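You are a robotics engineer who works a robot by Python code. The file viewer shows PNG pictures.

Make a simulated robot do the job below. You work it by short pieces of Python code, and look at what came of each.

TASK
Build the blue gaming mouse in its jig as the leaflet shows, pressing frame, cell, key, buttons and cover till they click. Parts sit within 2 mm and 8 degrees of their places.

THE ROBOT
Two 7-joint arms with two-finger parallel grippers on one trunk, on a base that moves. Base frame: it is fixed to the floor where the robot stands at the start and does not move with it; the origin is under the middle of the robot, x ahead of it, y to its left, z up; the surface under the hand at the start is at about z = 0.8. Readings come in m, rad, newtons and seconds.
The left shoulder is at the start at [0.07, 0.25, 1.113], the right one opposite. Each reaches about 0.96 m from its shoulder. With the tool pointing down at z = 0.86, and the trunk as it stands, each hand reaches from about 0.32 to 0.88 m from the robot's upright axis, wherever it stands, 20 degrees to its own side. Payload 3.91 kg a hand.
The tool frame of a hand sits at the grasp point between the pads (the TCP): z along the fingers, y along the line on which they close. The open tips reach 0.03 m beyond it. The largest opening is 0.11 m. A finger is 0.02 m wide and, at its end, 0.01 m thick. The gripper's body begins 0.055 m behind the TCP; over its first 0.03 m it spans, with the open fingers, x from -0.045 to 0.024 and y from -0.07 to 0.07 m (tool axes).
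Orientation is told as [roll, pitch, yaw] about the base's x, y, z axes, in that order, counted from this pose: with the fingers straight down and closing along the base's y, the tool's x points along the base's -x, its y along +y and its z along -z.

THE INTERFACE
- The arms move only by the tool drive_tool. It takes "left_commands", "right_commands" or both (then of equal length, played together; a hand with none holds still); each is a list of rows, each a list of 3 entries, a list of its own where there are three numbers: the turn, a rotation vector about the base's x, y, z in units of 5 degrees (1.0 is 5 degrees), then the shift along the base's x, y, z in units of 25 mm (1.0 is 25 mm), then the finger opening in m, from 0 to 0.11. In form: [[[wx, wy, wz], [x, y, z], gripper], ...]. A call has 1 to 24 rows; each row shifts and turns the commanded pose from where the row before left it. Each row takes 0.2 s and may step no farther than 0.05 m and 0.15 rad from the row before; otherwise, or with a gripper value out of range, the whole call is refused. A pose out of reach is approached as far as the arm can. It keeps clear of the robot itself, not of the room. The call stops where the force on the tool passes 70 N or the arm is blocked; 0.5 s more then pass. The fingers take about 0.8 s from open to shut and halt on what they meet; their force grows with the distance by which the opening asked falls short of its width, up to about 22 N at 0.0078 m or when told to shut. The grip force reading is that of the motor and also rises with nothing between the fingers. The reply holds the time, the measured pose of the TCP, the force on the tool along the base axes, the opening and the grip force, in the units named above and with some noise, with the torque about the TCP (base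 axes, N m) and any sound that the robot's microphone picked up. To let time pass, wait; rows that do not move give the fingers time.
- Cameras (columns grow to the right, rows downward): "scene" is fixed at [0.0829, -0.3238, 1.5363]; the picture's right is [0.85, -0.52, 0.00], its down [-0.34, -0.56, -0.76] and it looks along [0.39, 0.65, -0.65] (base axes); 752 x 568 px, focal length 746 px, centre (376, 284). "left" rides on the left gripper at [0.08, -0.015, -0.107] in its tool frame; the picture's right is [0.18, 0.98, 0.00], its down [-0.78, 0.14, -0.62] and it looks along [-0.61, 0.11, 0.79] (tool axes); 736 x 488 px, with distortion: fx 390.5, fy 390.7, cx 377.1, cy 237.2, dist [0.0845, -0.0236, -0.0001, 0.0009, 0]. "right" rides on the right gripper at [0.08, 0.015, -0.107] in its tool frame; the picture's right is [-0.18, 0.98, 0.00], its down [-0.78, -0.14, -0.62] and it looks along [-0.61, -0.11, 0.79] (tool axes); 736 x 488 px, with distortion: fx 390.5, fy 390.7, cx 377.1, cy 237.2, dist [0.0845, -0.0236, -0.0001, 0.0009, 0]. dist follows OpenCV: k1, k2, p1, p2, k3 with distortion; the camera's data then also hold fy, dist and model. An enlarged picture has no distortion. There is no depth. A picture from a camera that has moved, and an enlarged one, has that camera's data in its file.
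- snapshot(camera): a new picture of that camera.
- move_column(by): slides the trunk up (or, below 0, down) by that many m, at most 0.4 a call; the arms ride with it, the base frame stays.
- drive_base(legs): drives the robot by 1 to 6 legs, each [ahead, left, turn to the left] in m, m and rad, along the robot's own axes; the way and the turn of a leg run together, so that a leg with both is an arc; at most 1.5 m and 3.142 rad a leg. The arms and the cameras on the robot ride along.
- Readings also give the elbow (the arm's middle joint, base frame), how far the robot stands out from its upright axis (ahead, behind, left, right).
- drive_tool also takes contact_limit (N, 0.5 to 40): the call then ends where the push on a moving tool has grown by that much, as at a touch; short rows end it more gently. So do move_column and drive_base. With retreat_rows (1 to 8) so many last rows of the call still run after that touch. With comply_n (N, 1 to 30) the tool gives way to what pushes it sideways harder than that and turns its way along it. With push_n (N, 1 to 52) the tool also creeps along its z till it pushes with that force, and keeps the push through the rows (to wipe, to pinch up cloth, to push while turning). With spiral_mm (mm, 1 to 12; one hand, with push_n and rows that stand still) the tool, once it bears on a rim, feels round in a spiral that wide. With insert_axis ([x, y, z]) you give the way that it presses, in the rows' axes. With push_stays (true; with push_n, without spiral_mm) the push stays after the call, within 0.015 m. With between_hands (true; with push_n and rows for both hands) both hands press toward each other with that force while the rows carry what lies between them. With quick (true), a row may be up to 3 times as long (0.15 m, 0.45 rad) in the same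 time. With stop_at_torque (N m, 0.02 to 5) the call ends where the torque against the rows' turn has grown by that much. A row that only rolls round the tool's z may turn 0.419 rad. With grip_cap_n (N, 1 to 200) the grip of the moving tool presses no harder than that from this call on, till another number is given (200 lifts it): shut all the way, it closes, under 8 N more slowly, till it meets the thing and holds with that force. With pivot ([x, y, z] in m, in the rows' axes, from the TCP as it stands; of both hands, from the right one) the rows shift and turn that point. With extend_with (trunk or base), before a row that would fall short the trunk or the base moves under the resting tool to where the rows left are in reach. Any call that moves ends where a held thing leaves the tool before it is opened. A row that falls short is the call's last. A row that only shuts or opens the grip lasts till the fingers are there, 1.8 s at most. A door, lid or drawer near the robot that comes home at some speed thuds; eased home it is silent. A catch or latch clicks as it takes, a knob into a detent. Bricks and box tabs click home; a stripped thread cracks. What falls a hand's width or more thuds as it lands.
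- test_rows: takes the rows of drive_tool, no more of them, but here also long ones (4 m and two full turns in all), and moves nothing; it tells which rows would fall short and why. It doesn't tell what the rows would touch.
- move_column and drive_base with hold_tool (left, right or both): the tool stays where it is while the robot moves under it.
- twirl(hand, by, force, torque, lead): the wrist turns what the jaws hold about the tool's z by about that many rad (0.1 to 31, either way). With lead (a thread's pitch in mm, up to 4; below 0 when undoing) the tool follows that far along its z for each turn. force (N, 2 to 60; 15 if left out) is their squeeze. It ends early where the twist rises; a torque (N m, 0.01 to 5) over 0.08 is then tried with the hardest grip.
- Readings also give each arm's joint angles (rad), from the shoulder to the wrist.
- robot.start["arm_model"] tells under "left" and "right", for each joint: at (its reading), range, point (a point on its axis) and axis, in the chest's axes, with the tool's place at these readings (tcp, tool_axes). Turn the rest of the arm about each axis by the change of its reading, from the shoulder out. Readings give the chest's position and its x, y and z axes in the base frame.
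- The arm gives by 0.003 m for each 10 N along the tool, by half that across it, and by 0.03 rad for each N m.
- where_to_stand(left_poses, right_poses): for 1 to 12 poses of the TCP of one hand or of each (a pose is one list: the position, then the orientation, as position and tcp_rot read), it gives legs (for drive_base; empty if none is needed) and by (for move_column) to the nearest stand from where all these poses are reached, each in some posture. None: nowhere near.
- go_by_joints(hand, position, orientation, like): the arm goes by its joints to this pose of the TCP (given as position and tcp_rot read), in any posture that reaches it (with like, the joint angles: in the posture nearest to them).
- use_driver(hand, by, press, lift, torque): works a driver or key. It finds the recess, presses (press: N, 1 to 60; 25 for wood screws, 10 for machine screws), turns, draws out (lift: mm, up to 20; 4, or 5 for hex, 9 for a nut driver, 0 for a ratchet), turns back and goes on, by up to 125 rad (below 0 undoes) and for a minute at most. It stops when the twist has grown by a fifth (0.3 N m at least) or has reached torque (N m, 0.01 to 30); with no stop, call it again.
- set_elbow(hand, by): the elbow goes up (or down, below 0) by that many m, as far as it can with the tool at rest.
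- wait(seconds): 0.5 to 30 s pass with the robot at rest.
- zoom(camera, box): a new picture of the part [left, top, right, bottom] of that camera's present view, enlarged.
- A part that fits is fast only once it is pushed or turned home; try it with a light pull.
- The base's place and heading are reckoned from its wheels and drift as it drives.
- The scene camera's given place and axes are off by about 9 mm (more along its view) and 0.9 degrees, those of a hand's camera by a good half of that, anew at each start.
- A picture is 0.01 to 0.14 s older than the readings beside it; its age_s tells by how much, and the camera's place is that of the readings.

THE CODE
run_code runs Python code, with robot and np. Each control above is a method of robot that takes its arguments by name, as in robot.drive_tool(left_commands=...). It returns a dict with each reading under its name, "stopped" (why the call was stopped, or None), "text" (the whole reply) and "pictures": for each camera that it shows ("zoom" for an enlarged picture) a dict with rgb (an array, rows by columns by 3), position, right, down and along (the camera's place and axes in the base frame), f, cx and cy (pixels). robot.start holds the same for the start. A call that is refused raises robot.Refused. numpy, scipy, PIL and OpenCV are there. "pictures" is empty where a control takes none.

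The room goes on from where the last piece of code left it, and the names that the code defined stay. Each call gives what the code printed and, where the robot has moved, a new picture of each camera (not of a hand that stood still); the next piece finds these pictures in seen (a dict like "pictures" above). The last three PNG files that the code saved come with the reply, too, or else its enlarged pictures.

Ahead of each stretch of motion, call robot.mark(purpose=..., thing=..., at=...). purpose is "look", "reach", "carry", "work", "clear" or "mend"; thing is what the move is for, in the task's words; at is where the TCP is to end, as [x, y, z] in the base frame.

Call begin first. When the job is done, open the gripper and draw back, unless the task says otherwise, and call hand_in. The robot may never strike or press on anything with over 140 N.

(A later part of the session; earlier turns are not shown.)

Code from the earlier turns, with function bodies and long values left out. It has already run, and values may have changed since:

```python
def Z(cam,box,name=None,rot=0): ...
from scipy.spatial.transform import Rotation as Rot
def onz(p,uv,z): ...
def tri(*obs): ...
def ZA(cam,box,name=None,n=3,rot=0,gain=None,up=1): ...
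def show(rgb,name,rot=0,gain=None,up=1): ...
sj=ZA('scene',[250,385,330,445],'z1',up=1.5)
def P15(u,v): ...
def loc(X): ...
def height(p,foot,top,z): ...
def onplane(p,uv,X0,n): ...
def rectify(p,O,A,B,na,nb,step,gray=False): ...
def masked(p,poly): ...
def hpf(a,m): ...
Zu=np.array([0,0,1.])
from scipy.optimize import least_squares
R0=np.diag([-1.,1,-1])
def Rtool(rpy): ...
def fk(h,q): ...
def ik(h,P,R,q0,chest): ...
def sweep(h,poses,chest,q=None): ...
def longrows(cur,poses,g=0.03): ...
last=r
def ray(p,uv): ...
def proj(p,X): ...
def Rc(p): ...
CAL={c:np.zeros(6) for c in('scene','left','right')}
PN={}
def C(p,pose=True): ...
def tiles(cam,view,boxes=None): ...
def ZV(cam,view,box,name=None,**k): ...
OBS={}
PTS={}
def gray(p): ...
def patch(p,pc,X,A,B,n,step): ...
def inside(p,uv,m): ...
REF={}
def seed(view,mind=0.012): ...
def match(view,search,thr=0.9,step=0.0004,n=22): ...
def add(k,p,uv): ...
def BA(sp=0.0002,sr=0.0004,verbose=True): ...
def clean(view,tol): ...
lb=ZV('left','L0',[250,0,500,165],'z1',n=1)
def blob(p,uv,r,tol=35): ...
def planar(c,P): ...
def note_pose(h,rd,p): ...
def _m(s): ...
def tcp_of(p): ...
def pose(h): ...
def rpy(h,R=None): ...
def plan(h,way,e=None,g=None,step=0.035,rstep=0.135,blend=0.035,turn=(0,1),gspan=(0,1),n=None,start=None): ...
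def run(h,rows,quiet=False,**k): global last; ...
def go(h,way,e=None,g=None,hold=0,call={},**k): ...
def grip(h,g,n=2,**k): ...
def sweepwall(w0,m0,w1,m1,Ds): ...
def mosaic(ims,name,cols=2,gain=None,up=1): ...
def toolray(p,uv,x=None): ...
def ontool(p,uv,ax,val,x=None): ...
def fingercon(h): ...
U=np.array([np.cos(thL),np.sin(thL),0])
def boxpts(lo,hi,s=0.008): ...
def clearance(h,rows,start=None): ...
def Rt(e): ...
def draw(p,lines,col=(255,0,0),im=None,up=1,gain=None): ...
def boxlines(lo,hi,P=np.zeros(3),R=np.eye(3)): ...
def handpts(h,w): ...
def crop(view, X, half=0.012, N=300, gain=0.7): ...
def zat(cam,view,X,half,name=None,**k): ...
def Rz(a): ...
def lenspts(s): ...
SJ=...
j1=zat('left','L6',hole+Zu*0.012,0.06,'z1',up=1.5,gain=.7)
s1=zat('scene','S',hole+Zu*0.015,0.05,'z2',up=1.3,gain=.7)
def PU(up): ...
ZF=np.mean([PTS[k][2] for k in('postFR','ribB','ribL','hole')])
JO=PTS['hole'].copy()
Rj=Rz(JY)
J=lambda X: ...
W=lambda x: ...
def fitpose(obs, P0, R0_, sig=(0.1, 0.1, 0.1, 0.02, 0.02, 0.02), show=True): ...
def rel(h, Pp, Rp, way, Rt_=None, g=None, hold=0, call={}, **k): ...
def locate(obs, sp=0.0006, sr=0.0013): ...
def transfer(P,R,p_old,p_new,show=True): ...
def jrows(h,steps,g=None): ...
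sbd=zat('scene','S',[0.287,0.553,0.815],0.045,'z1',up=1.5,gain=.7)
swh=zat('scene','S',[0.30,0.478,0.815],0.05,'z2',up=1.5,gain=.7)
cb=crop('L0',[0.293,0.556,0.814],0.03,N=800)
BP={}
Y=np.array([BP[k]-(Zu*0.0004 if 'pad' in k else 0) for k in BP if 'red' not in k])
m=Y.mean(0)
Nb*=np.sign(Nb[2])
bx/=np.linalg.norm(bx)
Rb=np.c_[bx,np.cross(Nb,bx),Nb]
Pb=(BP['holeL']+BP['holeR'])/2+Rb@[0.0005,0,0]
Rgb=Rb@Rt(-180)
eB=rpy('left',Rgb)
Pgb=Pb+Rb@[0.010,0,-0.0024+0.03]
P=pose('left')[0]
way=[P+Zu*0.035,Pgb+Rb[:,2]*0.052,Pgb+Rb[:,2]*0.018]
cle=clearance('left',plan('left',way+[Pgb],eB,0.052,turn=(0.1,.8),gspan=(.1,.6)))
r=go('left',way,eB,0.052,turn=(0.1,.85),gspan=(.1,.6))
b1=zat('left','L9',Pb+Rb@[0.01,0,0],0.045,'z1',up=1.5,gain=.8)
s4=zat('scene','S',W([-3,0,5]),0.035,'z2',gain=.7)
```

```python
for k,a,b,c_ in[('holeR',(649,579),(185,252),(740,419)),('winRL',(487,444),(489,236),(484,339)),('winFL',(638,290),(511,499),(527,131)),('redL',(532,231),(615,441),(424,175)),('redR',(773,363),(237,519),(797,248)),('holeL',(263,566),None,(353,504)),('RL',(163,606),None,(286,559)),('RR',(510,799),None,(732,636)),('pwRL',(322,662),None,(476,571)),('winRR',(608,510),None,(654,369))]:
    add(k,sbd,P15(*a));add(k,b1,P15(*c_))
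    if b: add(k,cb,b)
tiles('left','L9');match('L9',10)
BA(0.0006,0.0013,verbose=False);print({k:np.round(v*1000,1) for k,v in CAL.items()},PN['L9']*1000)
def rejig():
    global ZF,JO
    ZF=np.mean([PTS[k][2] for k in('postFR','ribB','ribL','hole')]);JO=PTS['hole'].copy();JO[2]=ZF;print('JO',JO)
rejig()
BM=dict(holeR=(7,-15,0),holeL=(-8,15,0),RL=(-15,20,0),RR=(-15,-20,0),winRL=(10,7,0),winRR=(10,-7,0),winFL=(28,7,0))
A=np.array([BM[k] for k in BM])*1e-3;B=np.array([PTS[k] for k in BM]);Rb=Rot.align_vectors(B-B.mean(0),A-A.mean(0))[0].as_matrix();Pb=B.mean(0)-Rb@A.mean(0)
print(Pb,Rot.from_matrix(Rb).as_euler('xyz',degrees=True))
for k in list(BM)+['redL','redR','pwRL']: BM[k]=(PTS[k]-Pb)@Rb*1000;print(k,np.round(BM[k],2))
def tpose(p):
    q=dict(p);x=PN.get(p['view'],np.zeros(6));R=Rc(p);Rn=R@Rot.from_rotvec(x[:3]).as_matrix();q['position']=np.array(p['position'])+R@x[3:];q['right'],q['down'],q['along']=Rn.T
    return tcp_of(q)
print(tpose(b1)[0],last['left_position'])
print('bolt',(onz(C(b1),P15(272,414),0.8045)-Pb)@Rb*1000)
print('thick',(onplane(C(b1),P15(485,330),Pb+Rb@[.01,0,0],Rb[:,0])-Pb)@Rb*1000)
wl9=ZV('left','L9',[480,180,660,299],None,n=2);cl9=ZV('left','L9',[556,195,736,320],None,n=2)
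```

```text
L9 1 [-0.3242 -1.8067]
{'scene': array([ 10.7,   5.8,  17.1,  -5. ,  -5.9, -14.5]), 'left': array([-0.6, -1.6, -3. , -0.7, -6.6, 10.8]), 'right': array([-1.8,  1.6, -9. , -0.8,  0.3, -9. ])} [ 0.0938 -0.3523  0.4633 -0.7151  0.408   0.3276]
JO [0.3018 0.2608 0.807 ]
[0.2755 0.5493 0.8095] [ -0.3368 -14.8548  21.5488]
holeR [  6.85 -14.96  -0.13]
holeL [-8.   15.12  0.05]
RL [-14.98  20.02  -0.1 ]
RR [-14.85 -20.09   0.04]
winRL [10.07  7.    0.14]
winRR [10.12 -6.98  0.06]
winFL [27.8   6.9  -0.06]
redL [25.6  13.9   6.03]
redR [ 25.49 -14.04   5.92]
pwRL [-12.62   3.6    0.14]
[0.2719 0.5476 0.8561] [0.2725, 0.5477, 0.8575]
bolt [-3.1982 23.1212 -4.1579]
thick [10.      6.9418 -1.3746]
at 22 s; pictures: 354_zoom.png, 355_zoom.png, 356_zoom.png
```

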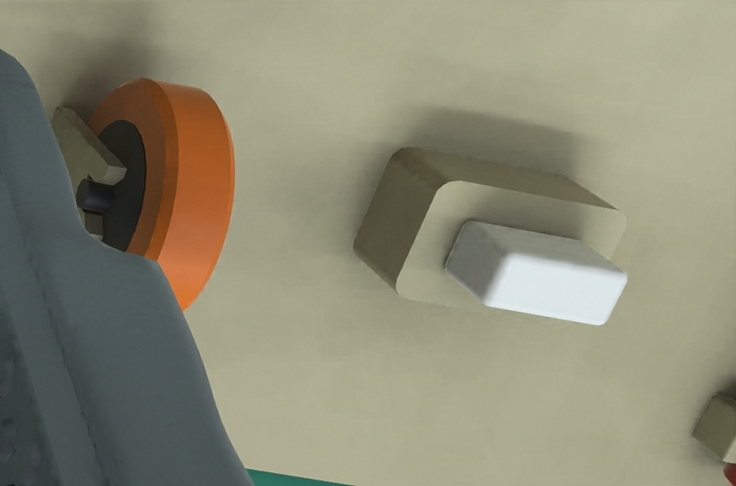

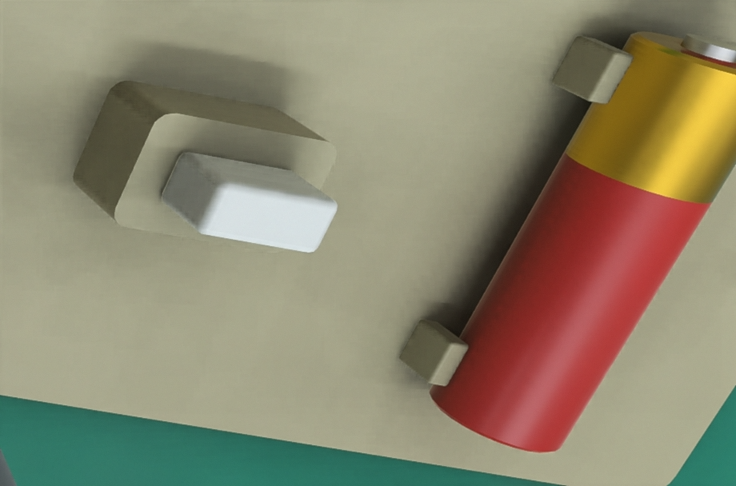

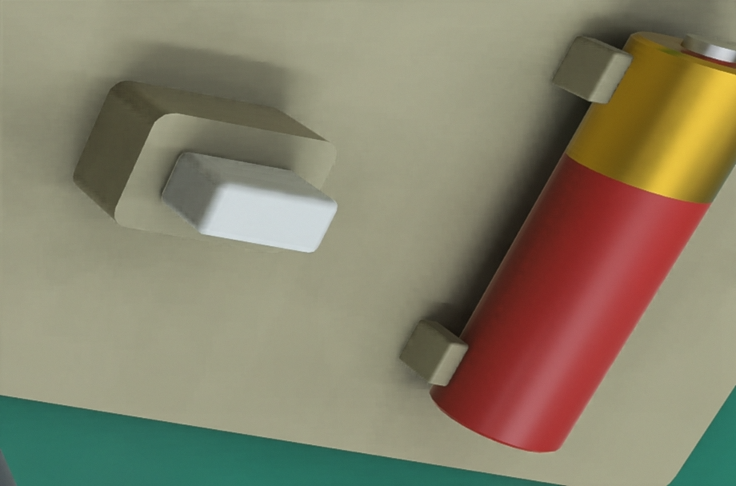

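```python
for k in REF: OBS[k].pop('L9',None)
Rgb=Rb@Rt(-180);eB=rpy('left',Rgb);eB[0]=0;Pgb=Pb+Rb@[0.011,0,-0.0024+0.03]
r=go('left',[Pgb],eB,0.046,start=tpose(b1))
r=grip('left',0.0,grip_cap_n=9)
b2=zat('left','L10',Pb+Rb@[0.01,0,0],0.045,'z1',up=1.5,gain=.8)
```

```text
left [0.2787 0.5521 0.8382] [  -0.14   14.84 -158.68] F [0.8, -0.1, 0.5] T [-0.02, 0.01, 0.01] w 0.0462 gf 0.1 stop None {"left joints allow a turn about the tool's z of": [0.873, -5.236]}
left [0.2809 0.5513 0.8384] [  -0.28   14.95 -158.74] F [-1.8, 0.6, 0.7] T [-0.01, 0.03, 0.0] w 0.0395 gf 8.2 stop None {'left_mean force': [-0.2, -0.08, 0.35], 'right_mean force': [0.02, -0.13, -0.04], "left joints allow a turn about the tool's z of": [0.873, -5.236]}
at 24 s; pictures: scene, left, z1.png
```

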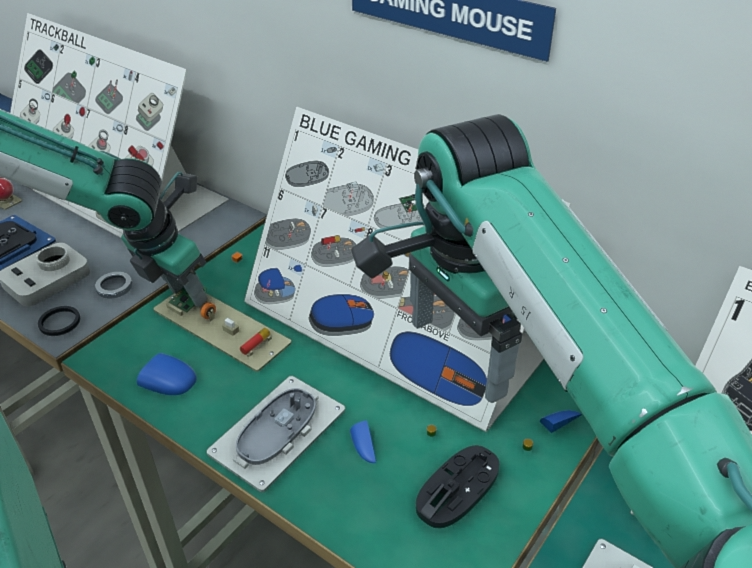

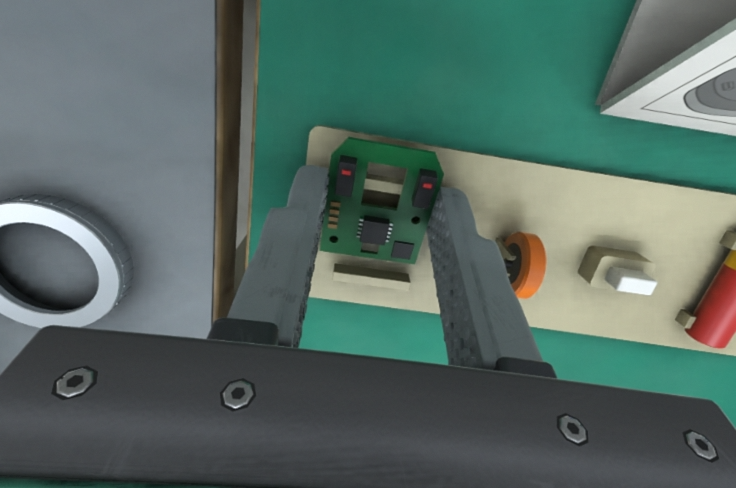

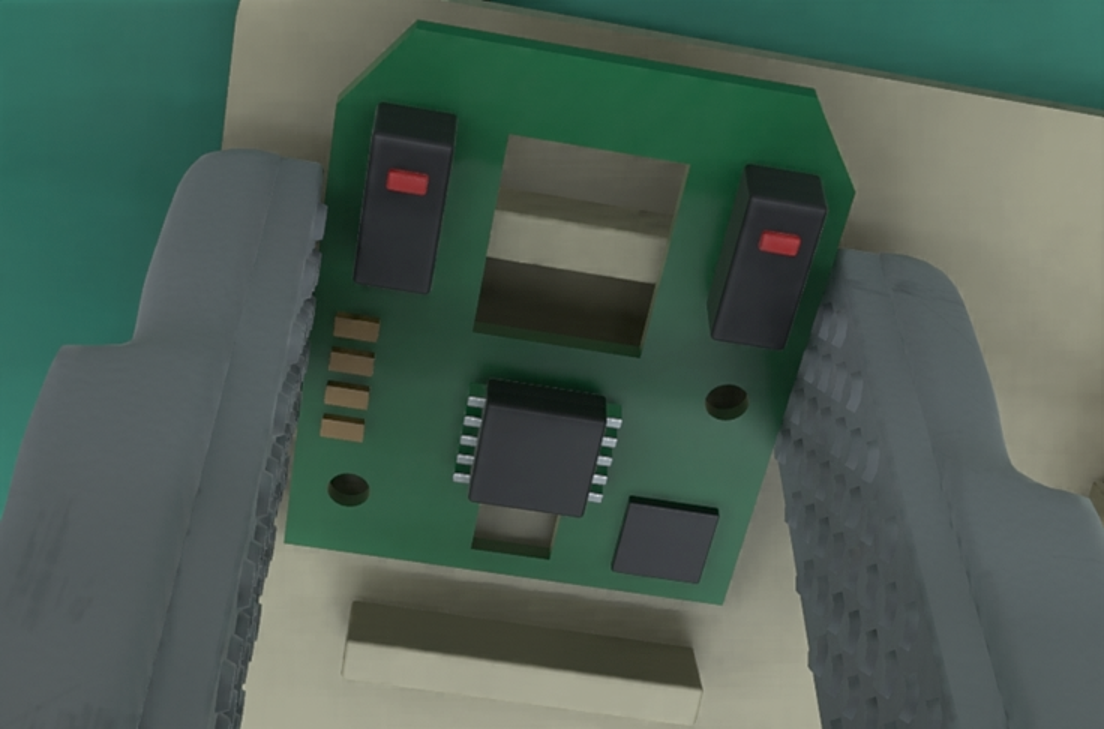

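```python
def inhand(P,R,p,show=True):
    T,RT=tpose(p);a,b=(P-T)@RT,RT.T@R
    if show: print('in hand',np.round(a*1000,2),np.round(Rot.from_matrix(R0@b).as_euler('xyz',degrees=True),2))
    return a,b
def tcp_for(ih,P,R):
    RT=R@ih[1].T;return P-RT@ih[0],RT
obs=[(b2,P15(*uv),BM[k]) for k,uv in dict(holeR=(727,402),holeL=(349,489),RL=(284,542),RR=(722,604),winRL=(473,332),winRR=(641,358),winFL=(509,135),redL=(407,184),redR=(779,245),pwRL=(471,549)).items()]
Pb2,Rb2=fitpose(obs,Pb,Rb);ih=inhand(Pb2,Rb2,b2)
T,RT=tcp_for(ih,W([0,0,6.6]),Rj);e=rpy('left',RT);print(T,e)
robot.mark(purpose='carry',thing='board',at=list(T))
P=pose('left')[0];way=[P+Zu*0.055+U*0.003,T+Zu*0.055,T+Zu*0.023]
cle=clearance('left',plan('left',way,e,turn=(0.1,.8)));print(cle);assert cle[0]>8
r=go('left',way,e,turn=(0.1,.8),blend=0.025)
b3=zat('left','L11',W([10,0,16]),0.055,'z1',up=1.5,gain=.8)
s5=zat('scene','S',W([5,0,18]),0.055,'z2',up=1.5,gain=.7)
```

```text
fit J [ 80.76 278.66   1.28] rpy [ -0.04 -14.3    0.18] res [0.12 0.11 0.05 0.18 0.08 0.1  0.05 0.1  0.05 0.04]
in hand [-12.03   0.07  27.89] [  -0.31    0.66 -179.96]
[0.3128 0.2649 0.8417] [  -0.3143    0.6564 -158.9211]
[ 69.  162.8  14.7]
left [0.3121 0.266  0.8657] [  -0.1     0.8  -158.79] F [-0.8, 0.3, 0.2] T [0.04, 0.01, 0.02] w 0.0395 gf 8.0 stop None {"left joints allow a turn about the tool's z of": [1.396, -4.712]}
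at 27 s; pictures: scene, left, z1.png, z2.png
```

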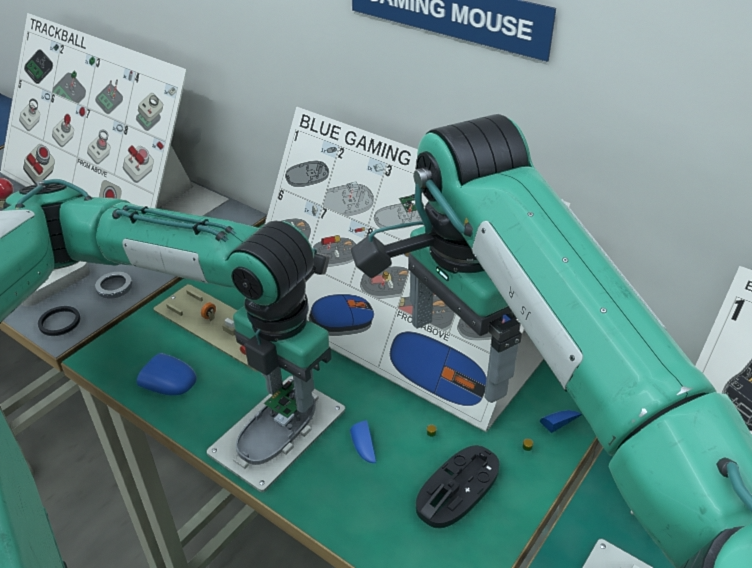

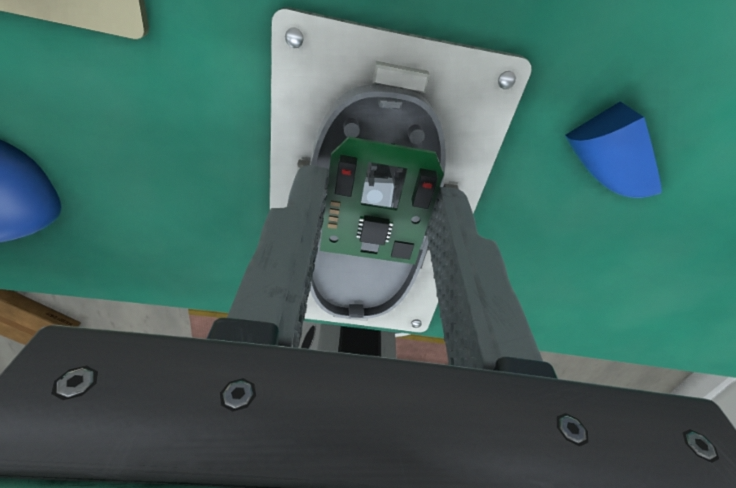

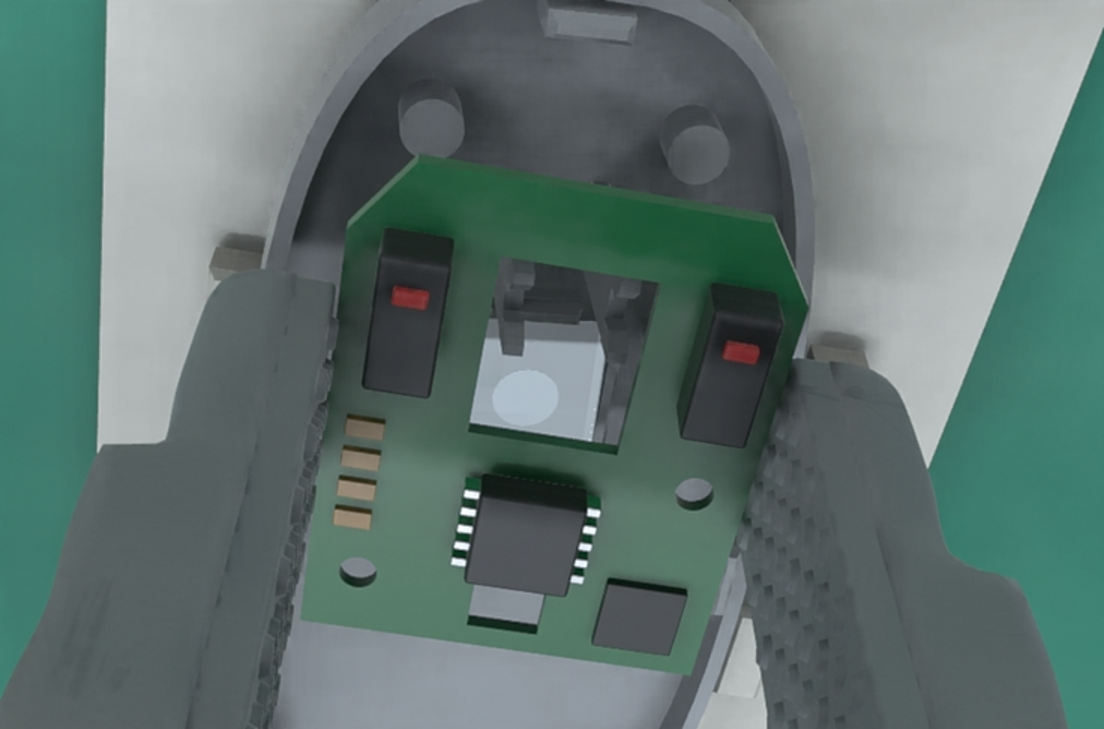

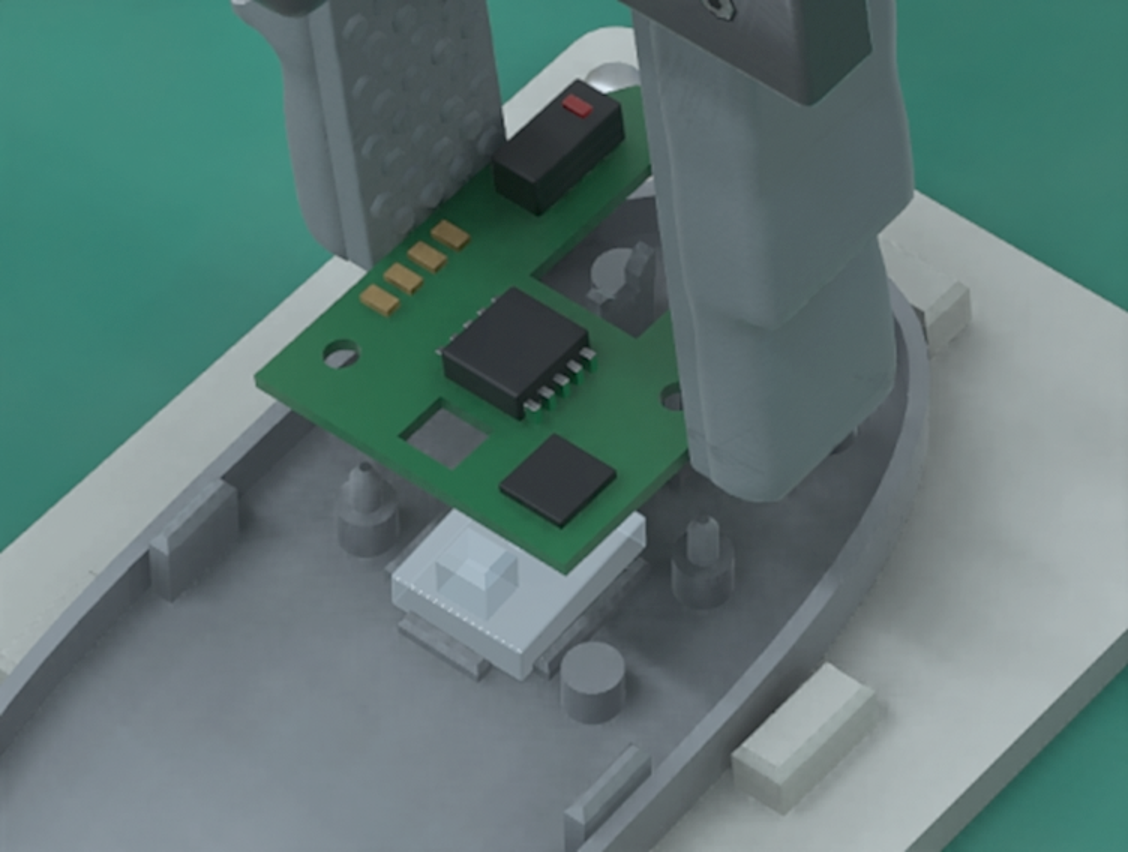

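```python
tiles('left','L11')
PTS['bossFL']=W([29.1,13,5])
locate([(b3,P15(432,125),'bossFL'),(b3,P15(697,152),'bossFR'),(b3,P15(611,184),'postFR')])
obs=[(b3,P15(*uv),BM[k]) for k,uv in dict(holeR=(694,494),holeL=(358,572),RL=(301,620),RR=(691,675),winRL=(468,432),winRR=(617,455),winFL=(499,258),redL=(409,300),redR=(741,354),pwRL=(467,625)).items()]
obs+=[(s5,P15(*uv),BM[k]) for k,uv in dict(holeL=(341,353),RL=(255,377),RR=(565,562),winRL=(531,276),winRR=(636,338),redL=(577,104),pwRL=(398,436)).items()]
Pb3,Rb3=fitpose(obs,W([0,0,30]),Rj);ih=inhand(Pb3,Rb3,b3)
assert np.abs(J(Pb3)[:2]).max()<2.5
r=rel('left',Pb3,Rb3,[W([0,0,27]),W([0,0,13.3])],Rj,step=0.006)
b4=zat('left','L12',W([10,0,10]),0.055,'z1',up=1.5,gain=.8)
s6=zat('scene','S',W([0,0,10]),0.05,'z2',up=1.5,gain=.7)
```

```text
L11 [-0.47 -0.87  7.77  2.14 -0.21  0.53] res [0.86 0.82 0.18]
fit J [ 0.14 -0.11 31.07] rpy [-0.54 -0.24 -0.21] res [0.87 1.05 0.97 0.71 0.91 0.73 0.66 0.79 0.82 0.99 1.21 1.12 1.24 1.06 1.38 1.42 1.02]
in hand [-11.9   -0.78  26.88] [  -0.41    0.58 -179.92]
left [0.3111 0.2644 0.8482] [  -0.67    0.48 -158.9 ] F [-0.6, 0.1, 1.7] T [0.05, 0.03, -0.02] w 0.0395 gf 7.7 stop None {"left joints allow a turn about the tool's z of": [1.396, -4.712]}
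at 29 s; pictures: scene, left, z1.png, z2.png
```

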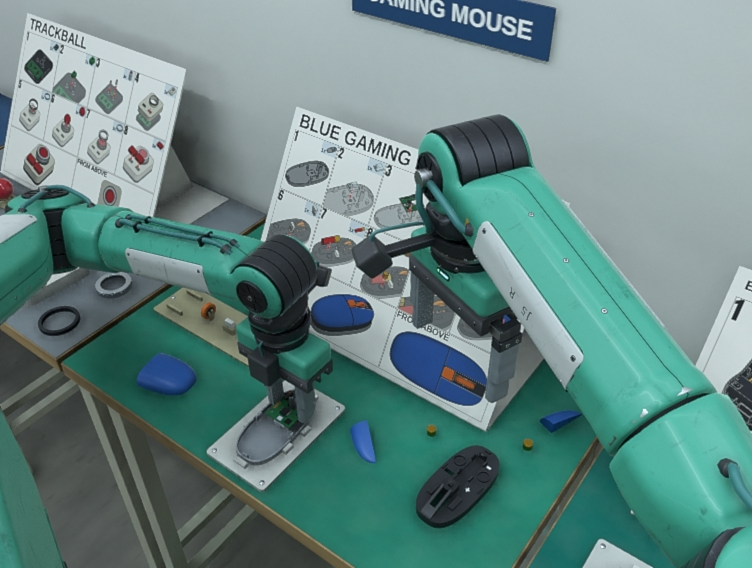

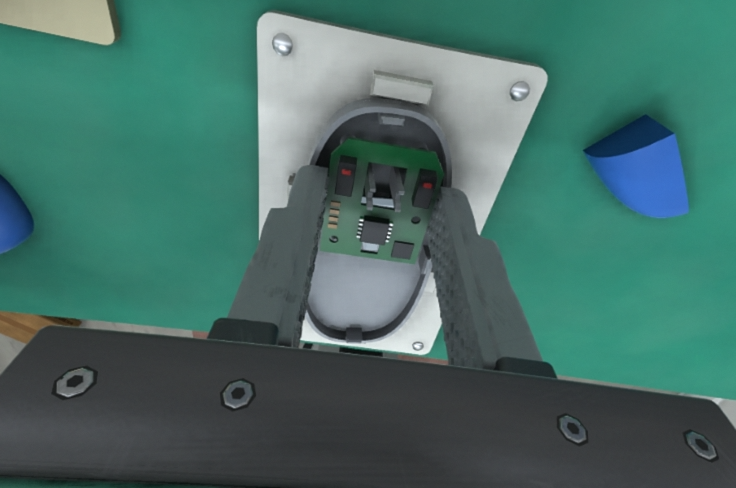

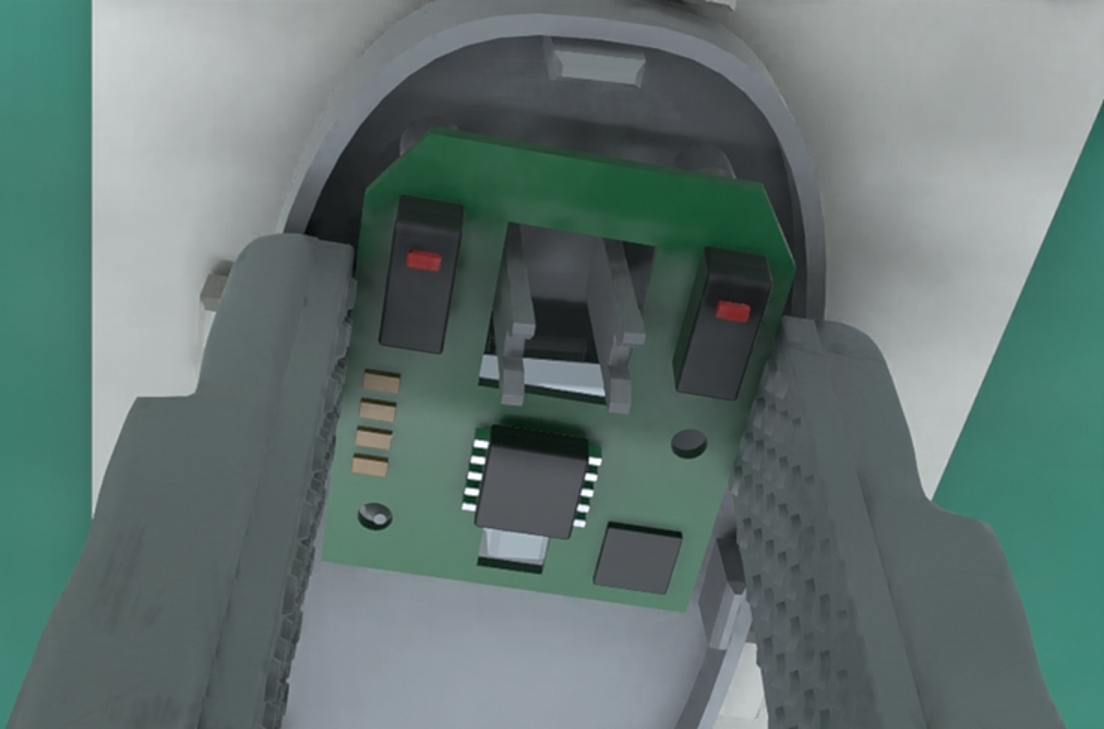

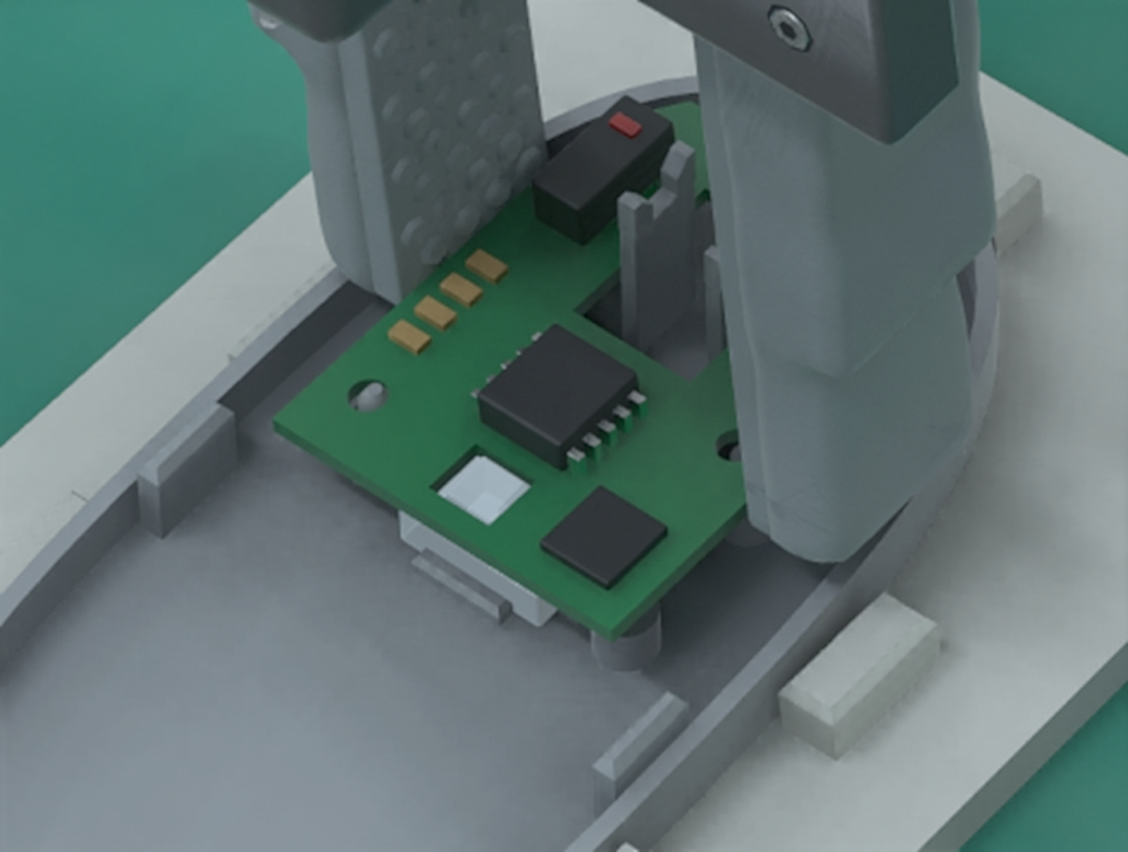

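```python
def fit2(obs,stat,P0,R0_,sig=(.1,.1,.1,.02,.02,.02),sp=0.0006,sr=0.0013):
    vs=sorted({p['view'] for p,_,_ in obs+stat}-{'S'}-FIXED);pri=np.r_[sig,([sr]*3+[sp]*3)*len(vs)]
    def f(x):
        for i,v in enumerate(vs): PN[v]=x[6+6*i:12+6*i]
        R=Rot.from_rotvec(x[:3]).as_matrix()@R0_;e=[];cache={}
        for j,(p,uv,m) in enumerate(obs+stat):
            if id(p) not in cache: cache[id(p)]=C(p)
            o,dd=ray(cache[id(p)],uv);X=P0+x[3:6]+R@np.array(m,float)*1e-3 if j<len(obs) else (PTS[m] if isinstance(m,str) else m)
            e.append(np.cross(X-o,dd)/1e-4)
        return np.concatenate(e+[x/pri])
    s=least_squares(f,np.zeros(len(pri)),x_scale=1e-3);f(s.x);R=Rot.from_rotvec(s.x[:3]).as_matrix()@R0_;P=P0+s.x[3:6]
    res=np.linalg.norm(s.fun[:-len(pri)].reshape(-1,3),axis=1)/10;fit2.res=res.max()
    print('fit J',np.round(J(P),2),'rpy',np.round(Rot.from_matrix(Rj.T@R).as_euler('xyz',degrees=True),2),'res',np.round(res,2),{v:np.round(PN[v]*1000,1) for v in vs})
    return P,R
FIXED=set()
obs=[(b4,P15(*uv),BM[k]) for k,uv in dict(holeR=(689,443),holeL=(375,516),RL=(323,561),RR=(686,612),winRL=(478,386),winFL=(508,222),redL=(423,262),redR=(733,313),pwRL=(477,566)).items()]
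obs+=[(s6,P15(*uv),BM[k]) for k,uv in dict(holeL=(368,396),RL=(273,422),RR=(614,625),winRL=(574,312),winRR=(690,379),redL=(626,124),pwRL=(431,486)).items()]
Pb4,Rb4=fit2(obs,[(b4,P15(381,518),'pinL')],W([0,0,13]),Rj);ih=inhand(Pb4,Rb4,b4)
for k,p in(('holeL','pinL'),('holeR','pinR')): print(k,np.round(J(Pb4+Rb4@BM[k]/1000)-J(PTS[p]),2))
print('bossFL',J(onz(C(sj),P15(616,188),ZF+.005)))
```

```text
fit J [-0.02  1.41 11.26] rpy [-0.23  0.05  0.26] res [0.19 0.17 0.24 0.22 0.16 0.1  0.09 0.15 0.13 0.18 0.27 0.31 0.19 0.24 0.16 0.06 0.87] {'L12': array([ 1.8,  0.9,  0.6, -0.9, -2.4,  0.6])}
in hand [-11.67  -0.01  27.28] [  -0.79    0.6  -179.75]
holeL [-0.1   1.48  0.68]
holeR [-0.13  1.45  0.67]
bossFL [28.9397 13.0447  5.    ]
at 29 s; pictures: none, as the robot has not moved
```

```python
ks=['pinL','pinR','bossR','bossFR','postFR','ribB','ribL','blkFRf','boltFR']
show(draw(s5,[[PTS[k]] for k in ks],up=1.5,gain=.7),'z1')
show(draw(s4,[[PTS[k]] for k in ks],up=1.5,gain=.7),'z2')
show(draw(s6,[[PTS[k]] for k in ks],up=1.5,gain=.7),'z3')
for p in(sj,s1,s4,s5,s6): print(p['position'],p['along'],p['f'],p['cx'],p['cy'])
```

```text
[ 0.0829 -0.3238  1.5363] [ 0.3942  0.6489 -0.6507] 7009.9 1184.4 -947.4
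[ 0.0829 -0.3238  1.5363] [ 0.3942  0.6489 -0.6507] 7083.3 1239.9 -922.3
[ 0.0829 -0.3238  1.5363] [ 0.3942  0.6489 -0.6507] 10182.2 1629.4 -1541.5
[ 0.0829 -0.3238  1.5363] [ 0.3942  0.6489 -0.6507] 6453.3 1141.4 -780.4
[ 0.0829 -0.3238  1.5363] [ 0.3942  0.6489 -0.6507] 7107.0 1239.0 -951.1
at 29 s; pictures: z1.png, z2.png, z3.png
```

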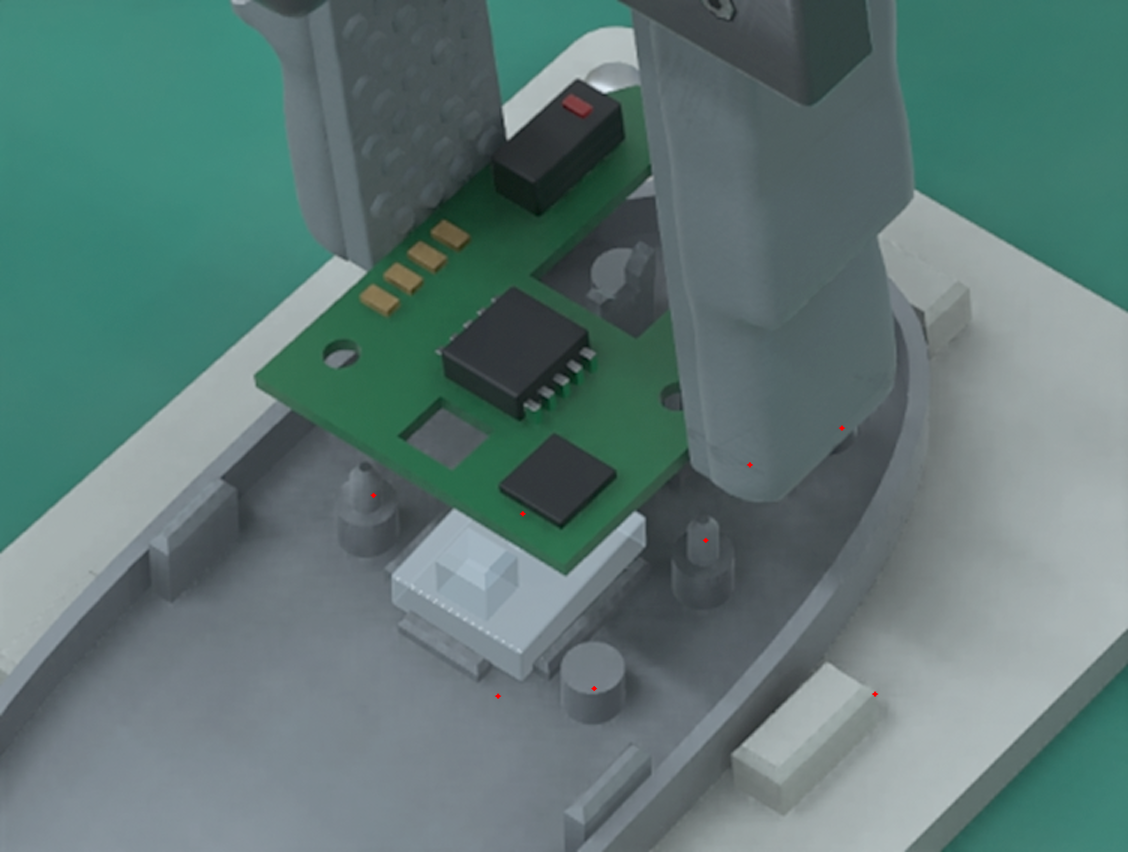

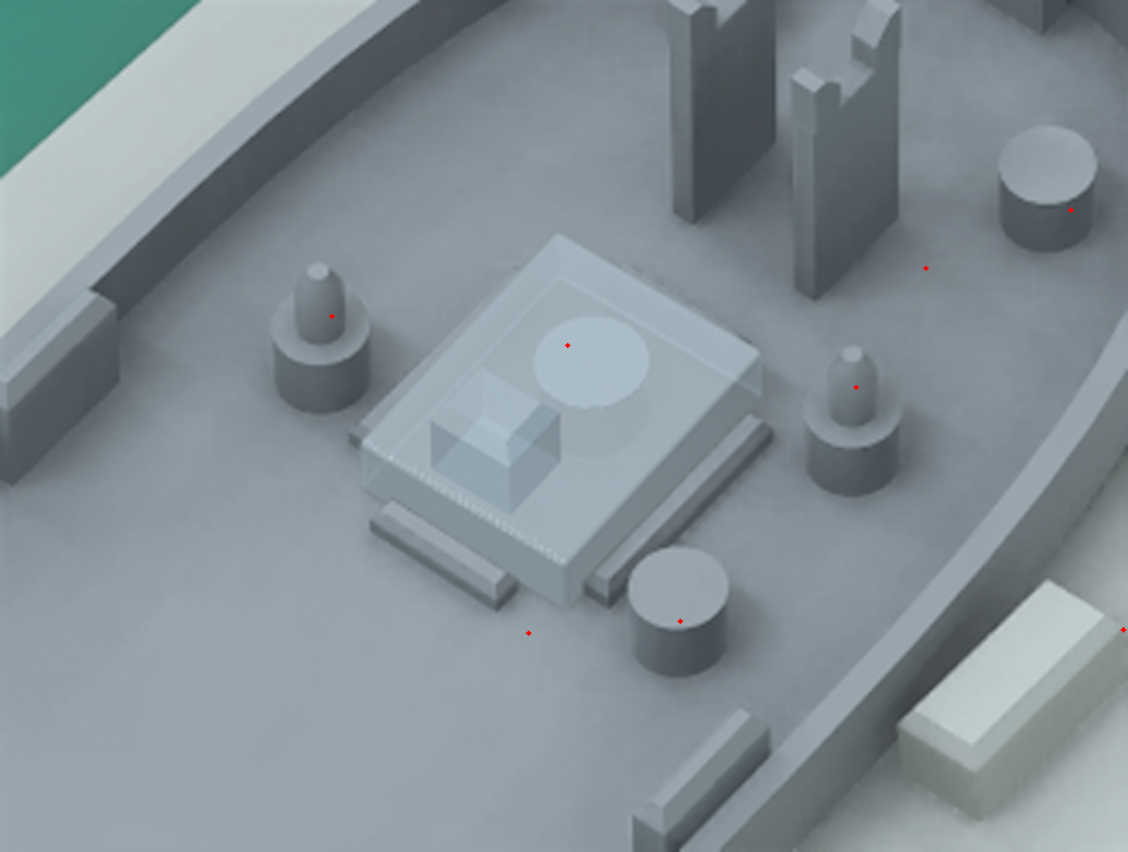

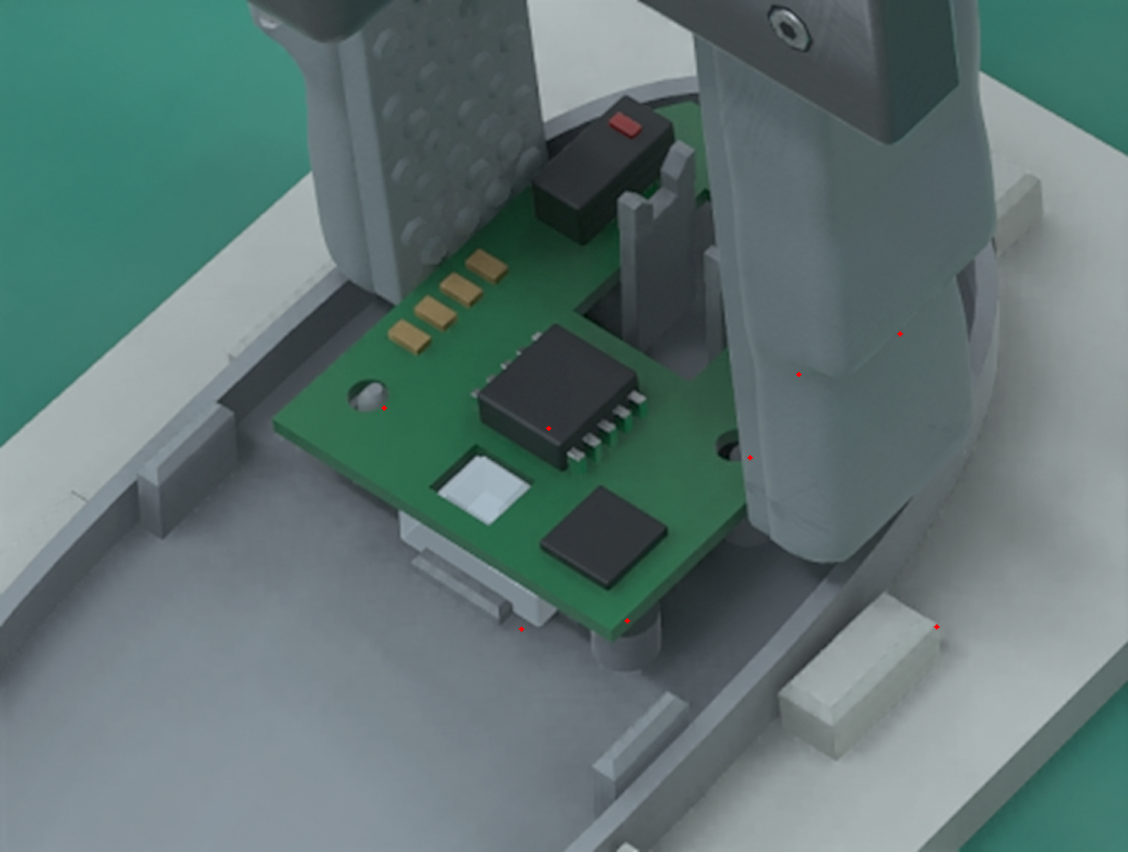

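```python
SM={k:J(PTS[k]) for k in('pinL','pinR','bossR','bossFR','postFR','ribB','ribL','bossFL')}
print('after lens:')
obs=[(s4,P15(*uv),SM[k]) for k,uv in dict(pinL=(318,270),pinR=(853,353),bossR=(678,586),bossFR=(1048,164),postFR=(900,219),ribB=(517,591)).items()]
obs+=[(b3,P15(432,125),SM['bossFL']),(b3,P15(697,152),SM['bossFR']),(b3,P15(611,184),SM['postFR'])]
fit2(obs,[],JO,Rj,sig=(.1,.1,.1,.005,.005,.005))
a1=ZV('scene','S',[220,400,320,475],'z1',up=1.5,gain=.8)
a2=ZV('left','L12',[250,0,560,205],'z2',up=1.5)
a3=ZV('left','L12',[280,240,460,360],'z3',up=1.5)
```

```text
after lens:
fit J [0.44 1.68 2.8 ] rpy [4.74 0.26 2.33] res [0.09 0.14 0.03 0.1  0.12 0.05 0.05 0.24 0.29] {'L11': array([ 0.1, -0.3,  0.2, -0. ,  0.2, -0.1])}
at 29 s; pictures: z1.png, z2.png, z3.png
```

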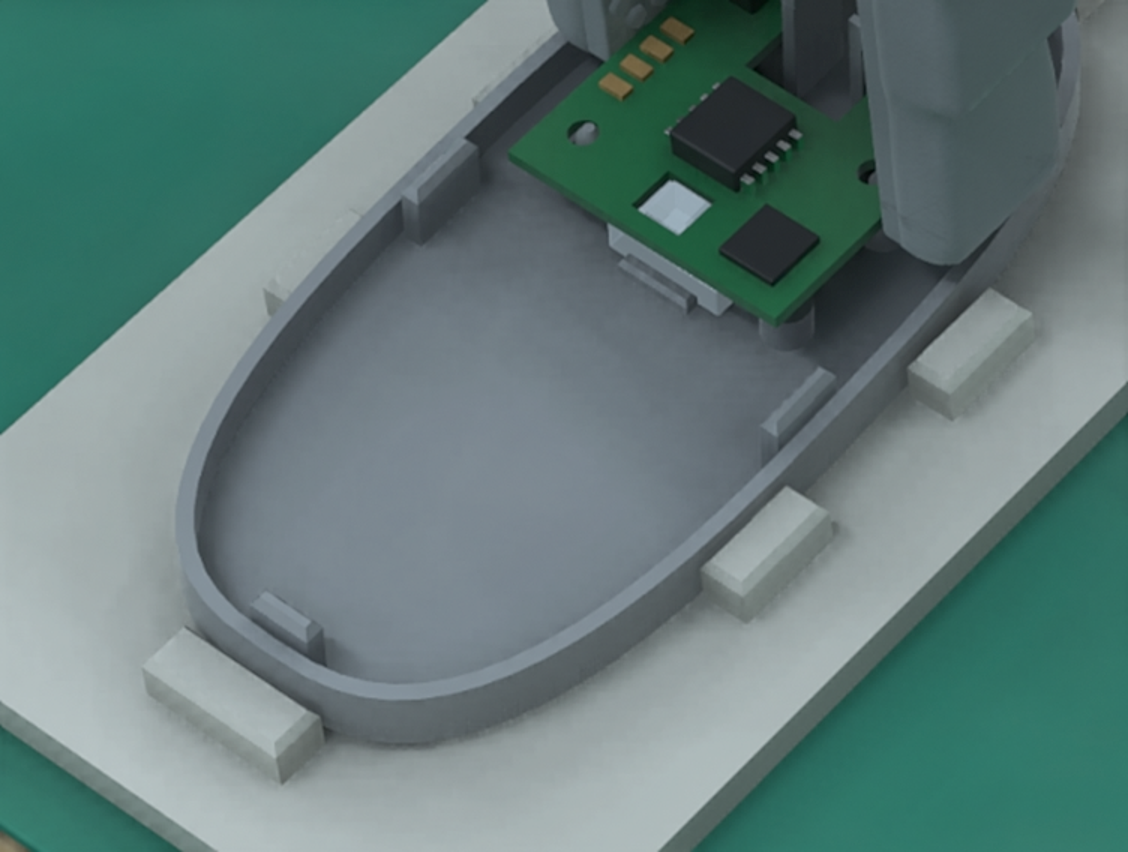

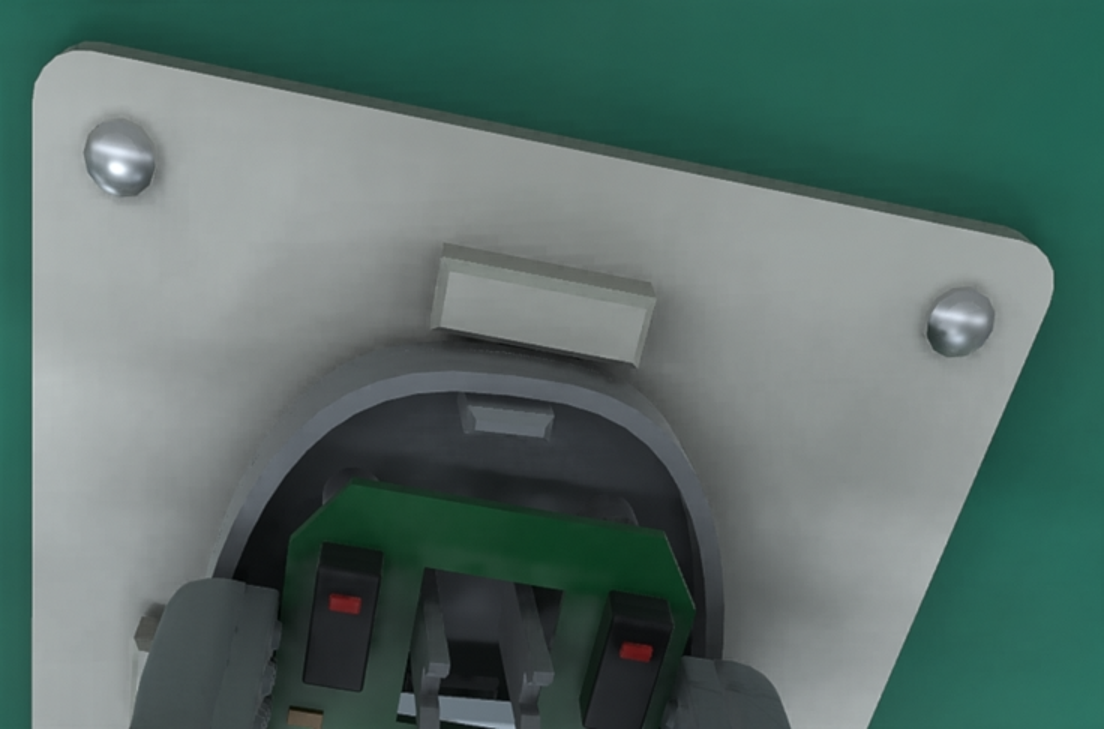

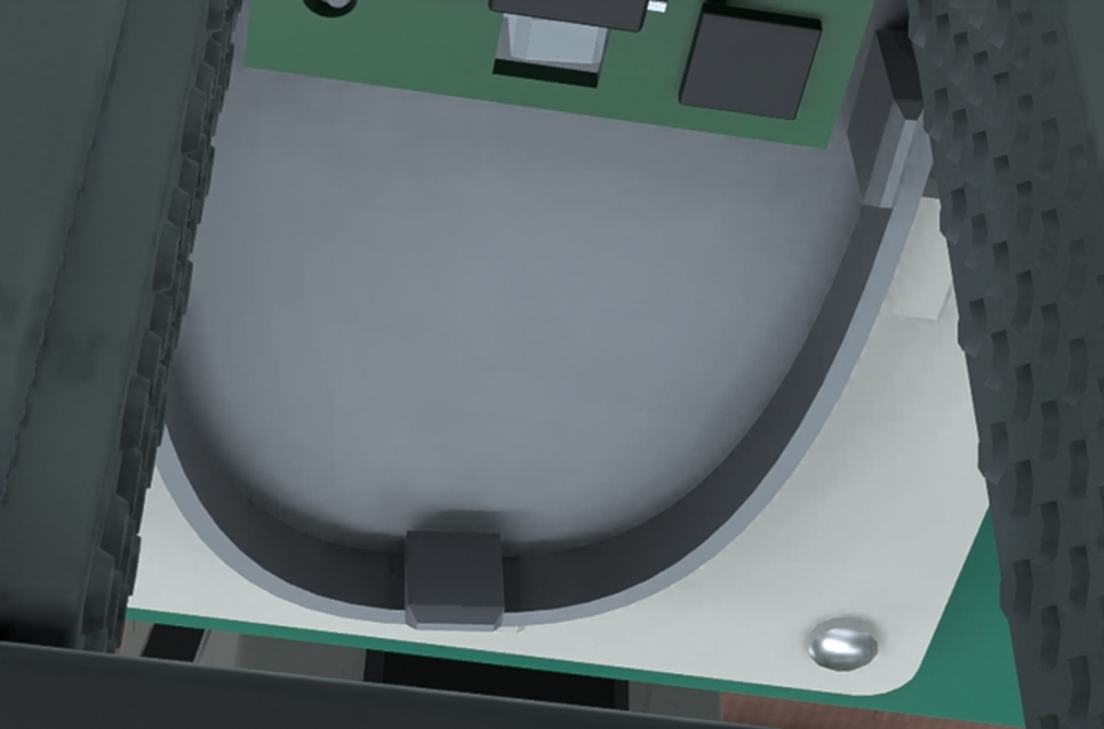

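```python
show(SJ[1]['rgb'],'z1',up=1.5,gain=.8);show(SJ[2]['rgb'],'z2',up=1.5,gain=.8)
```

```text
at 29 s; pictures: z1.png, z2.png
```

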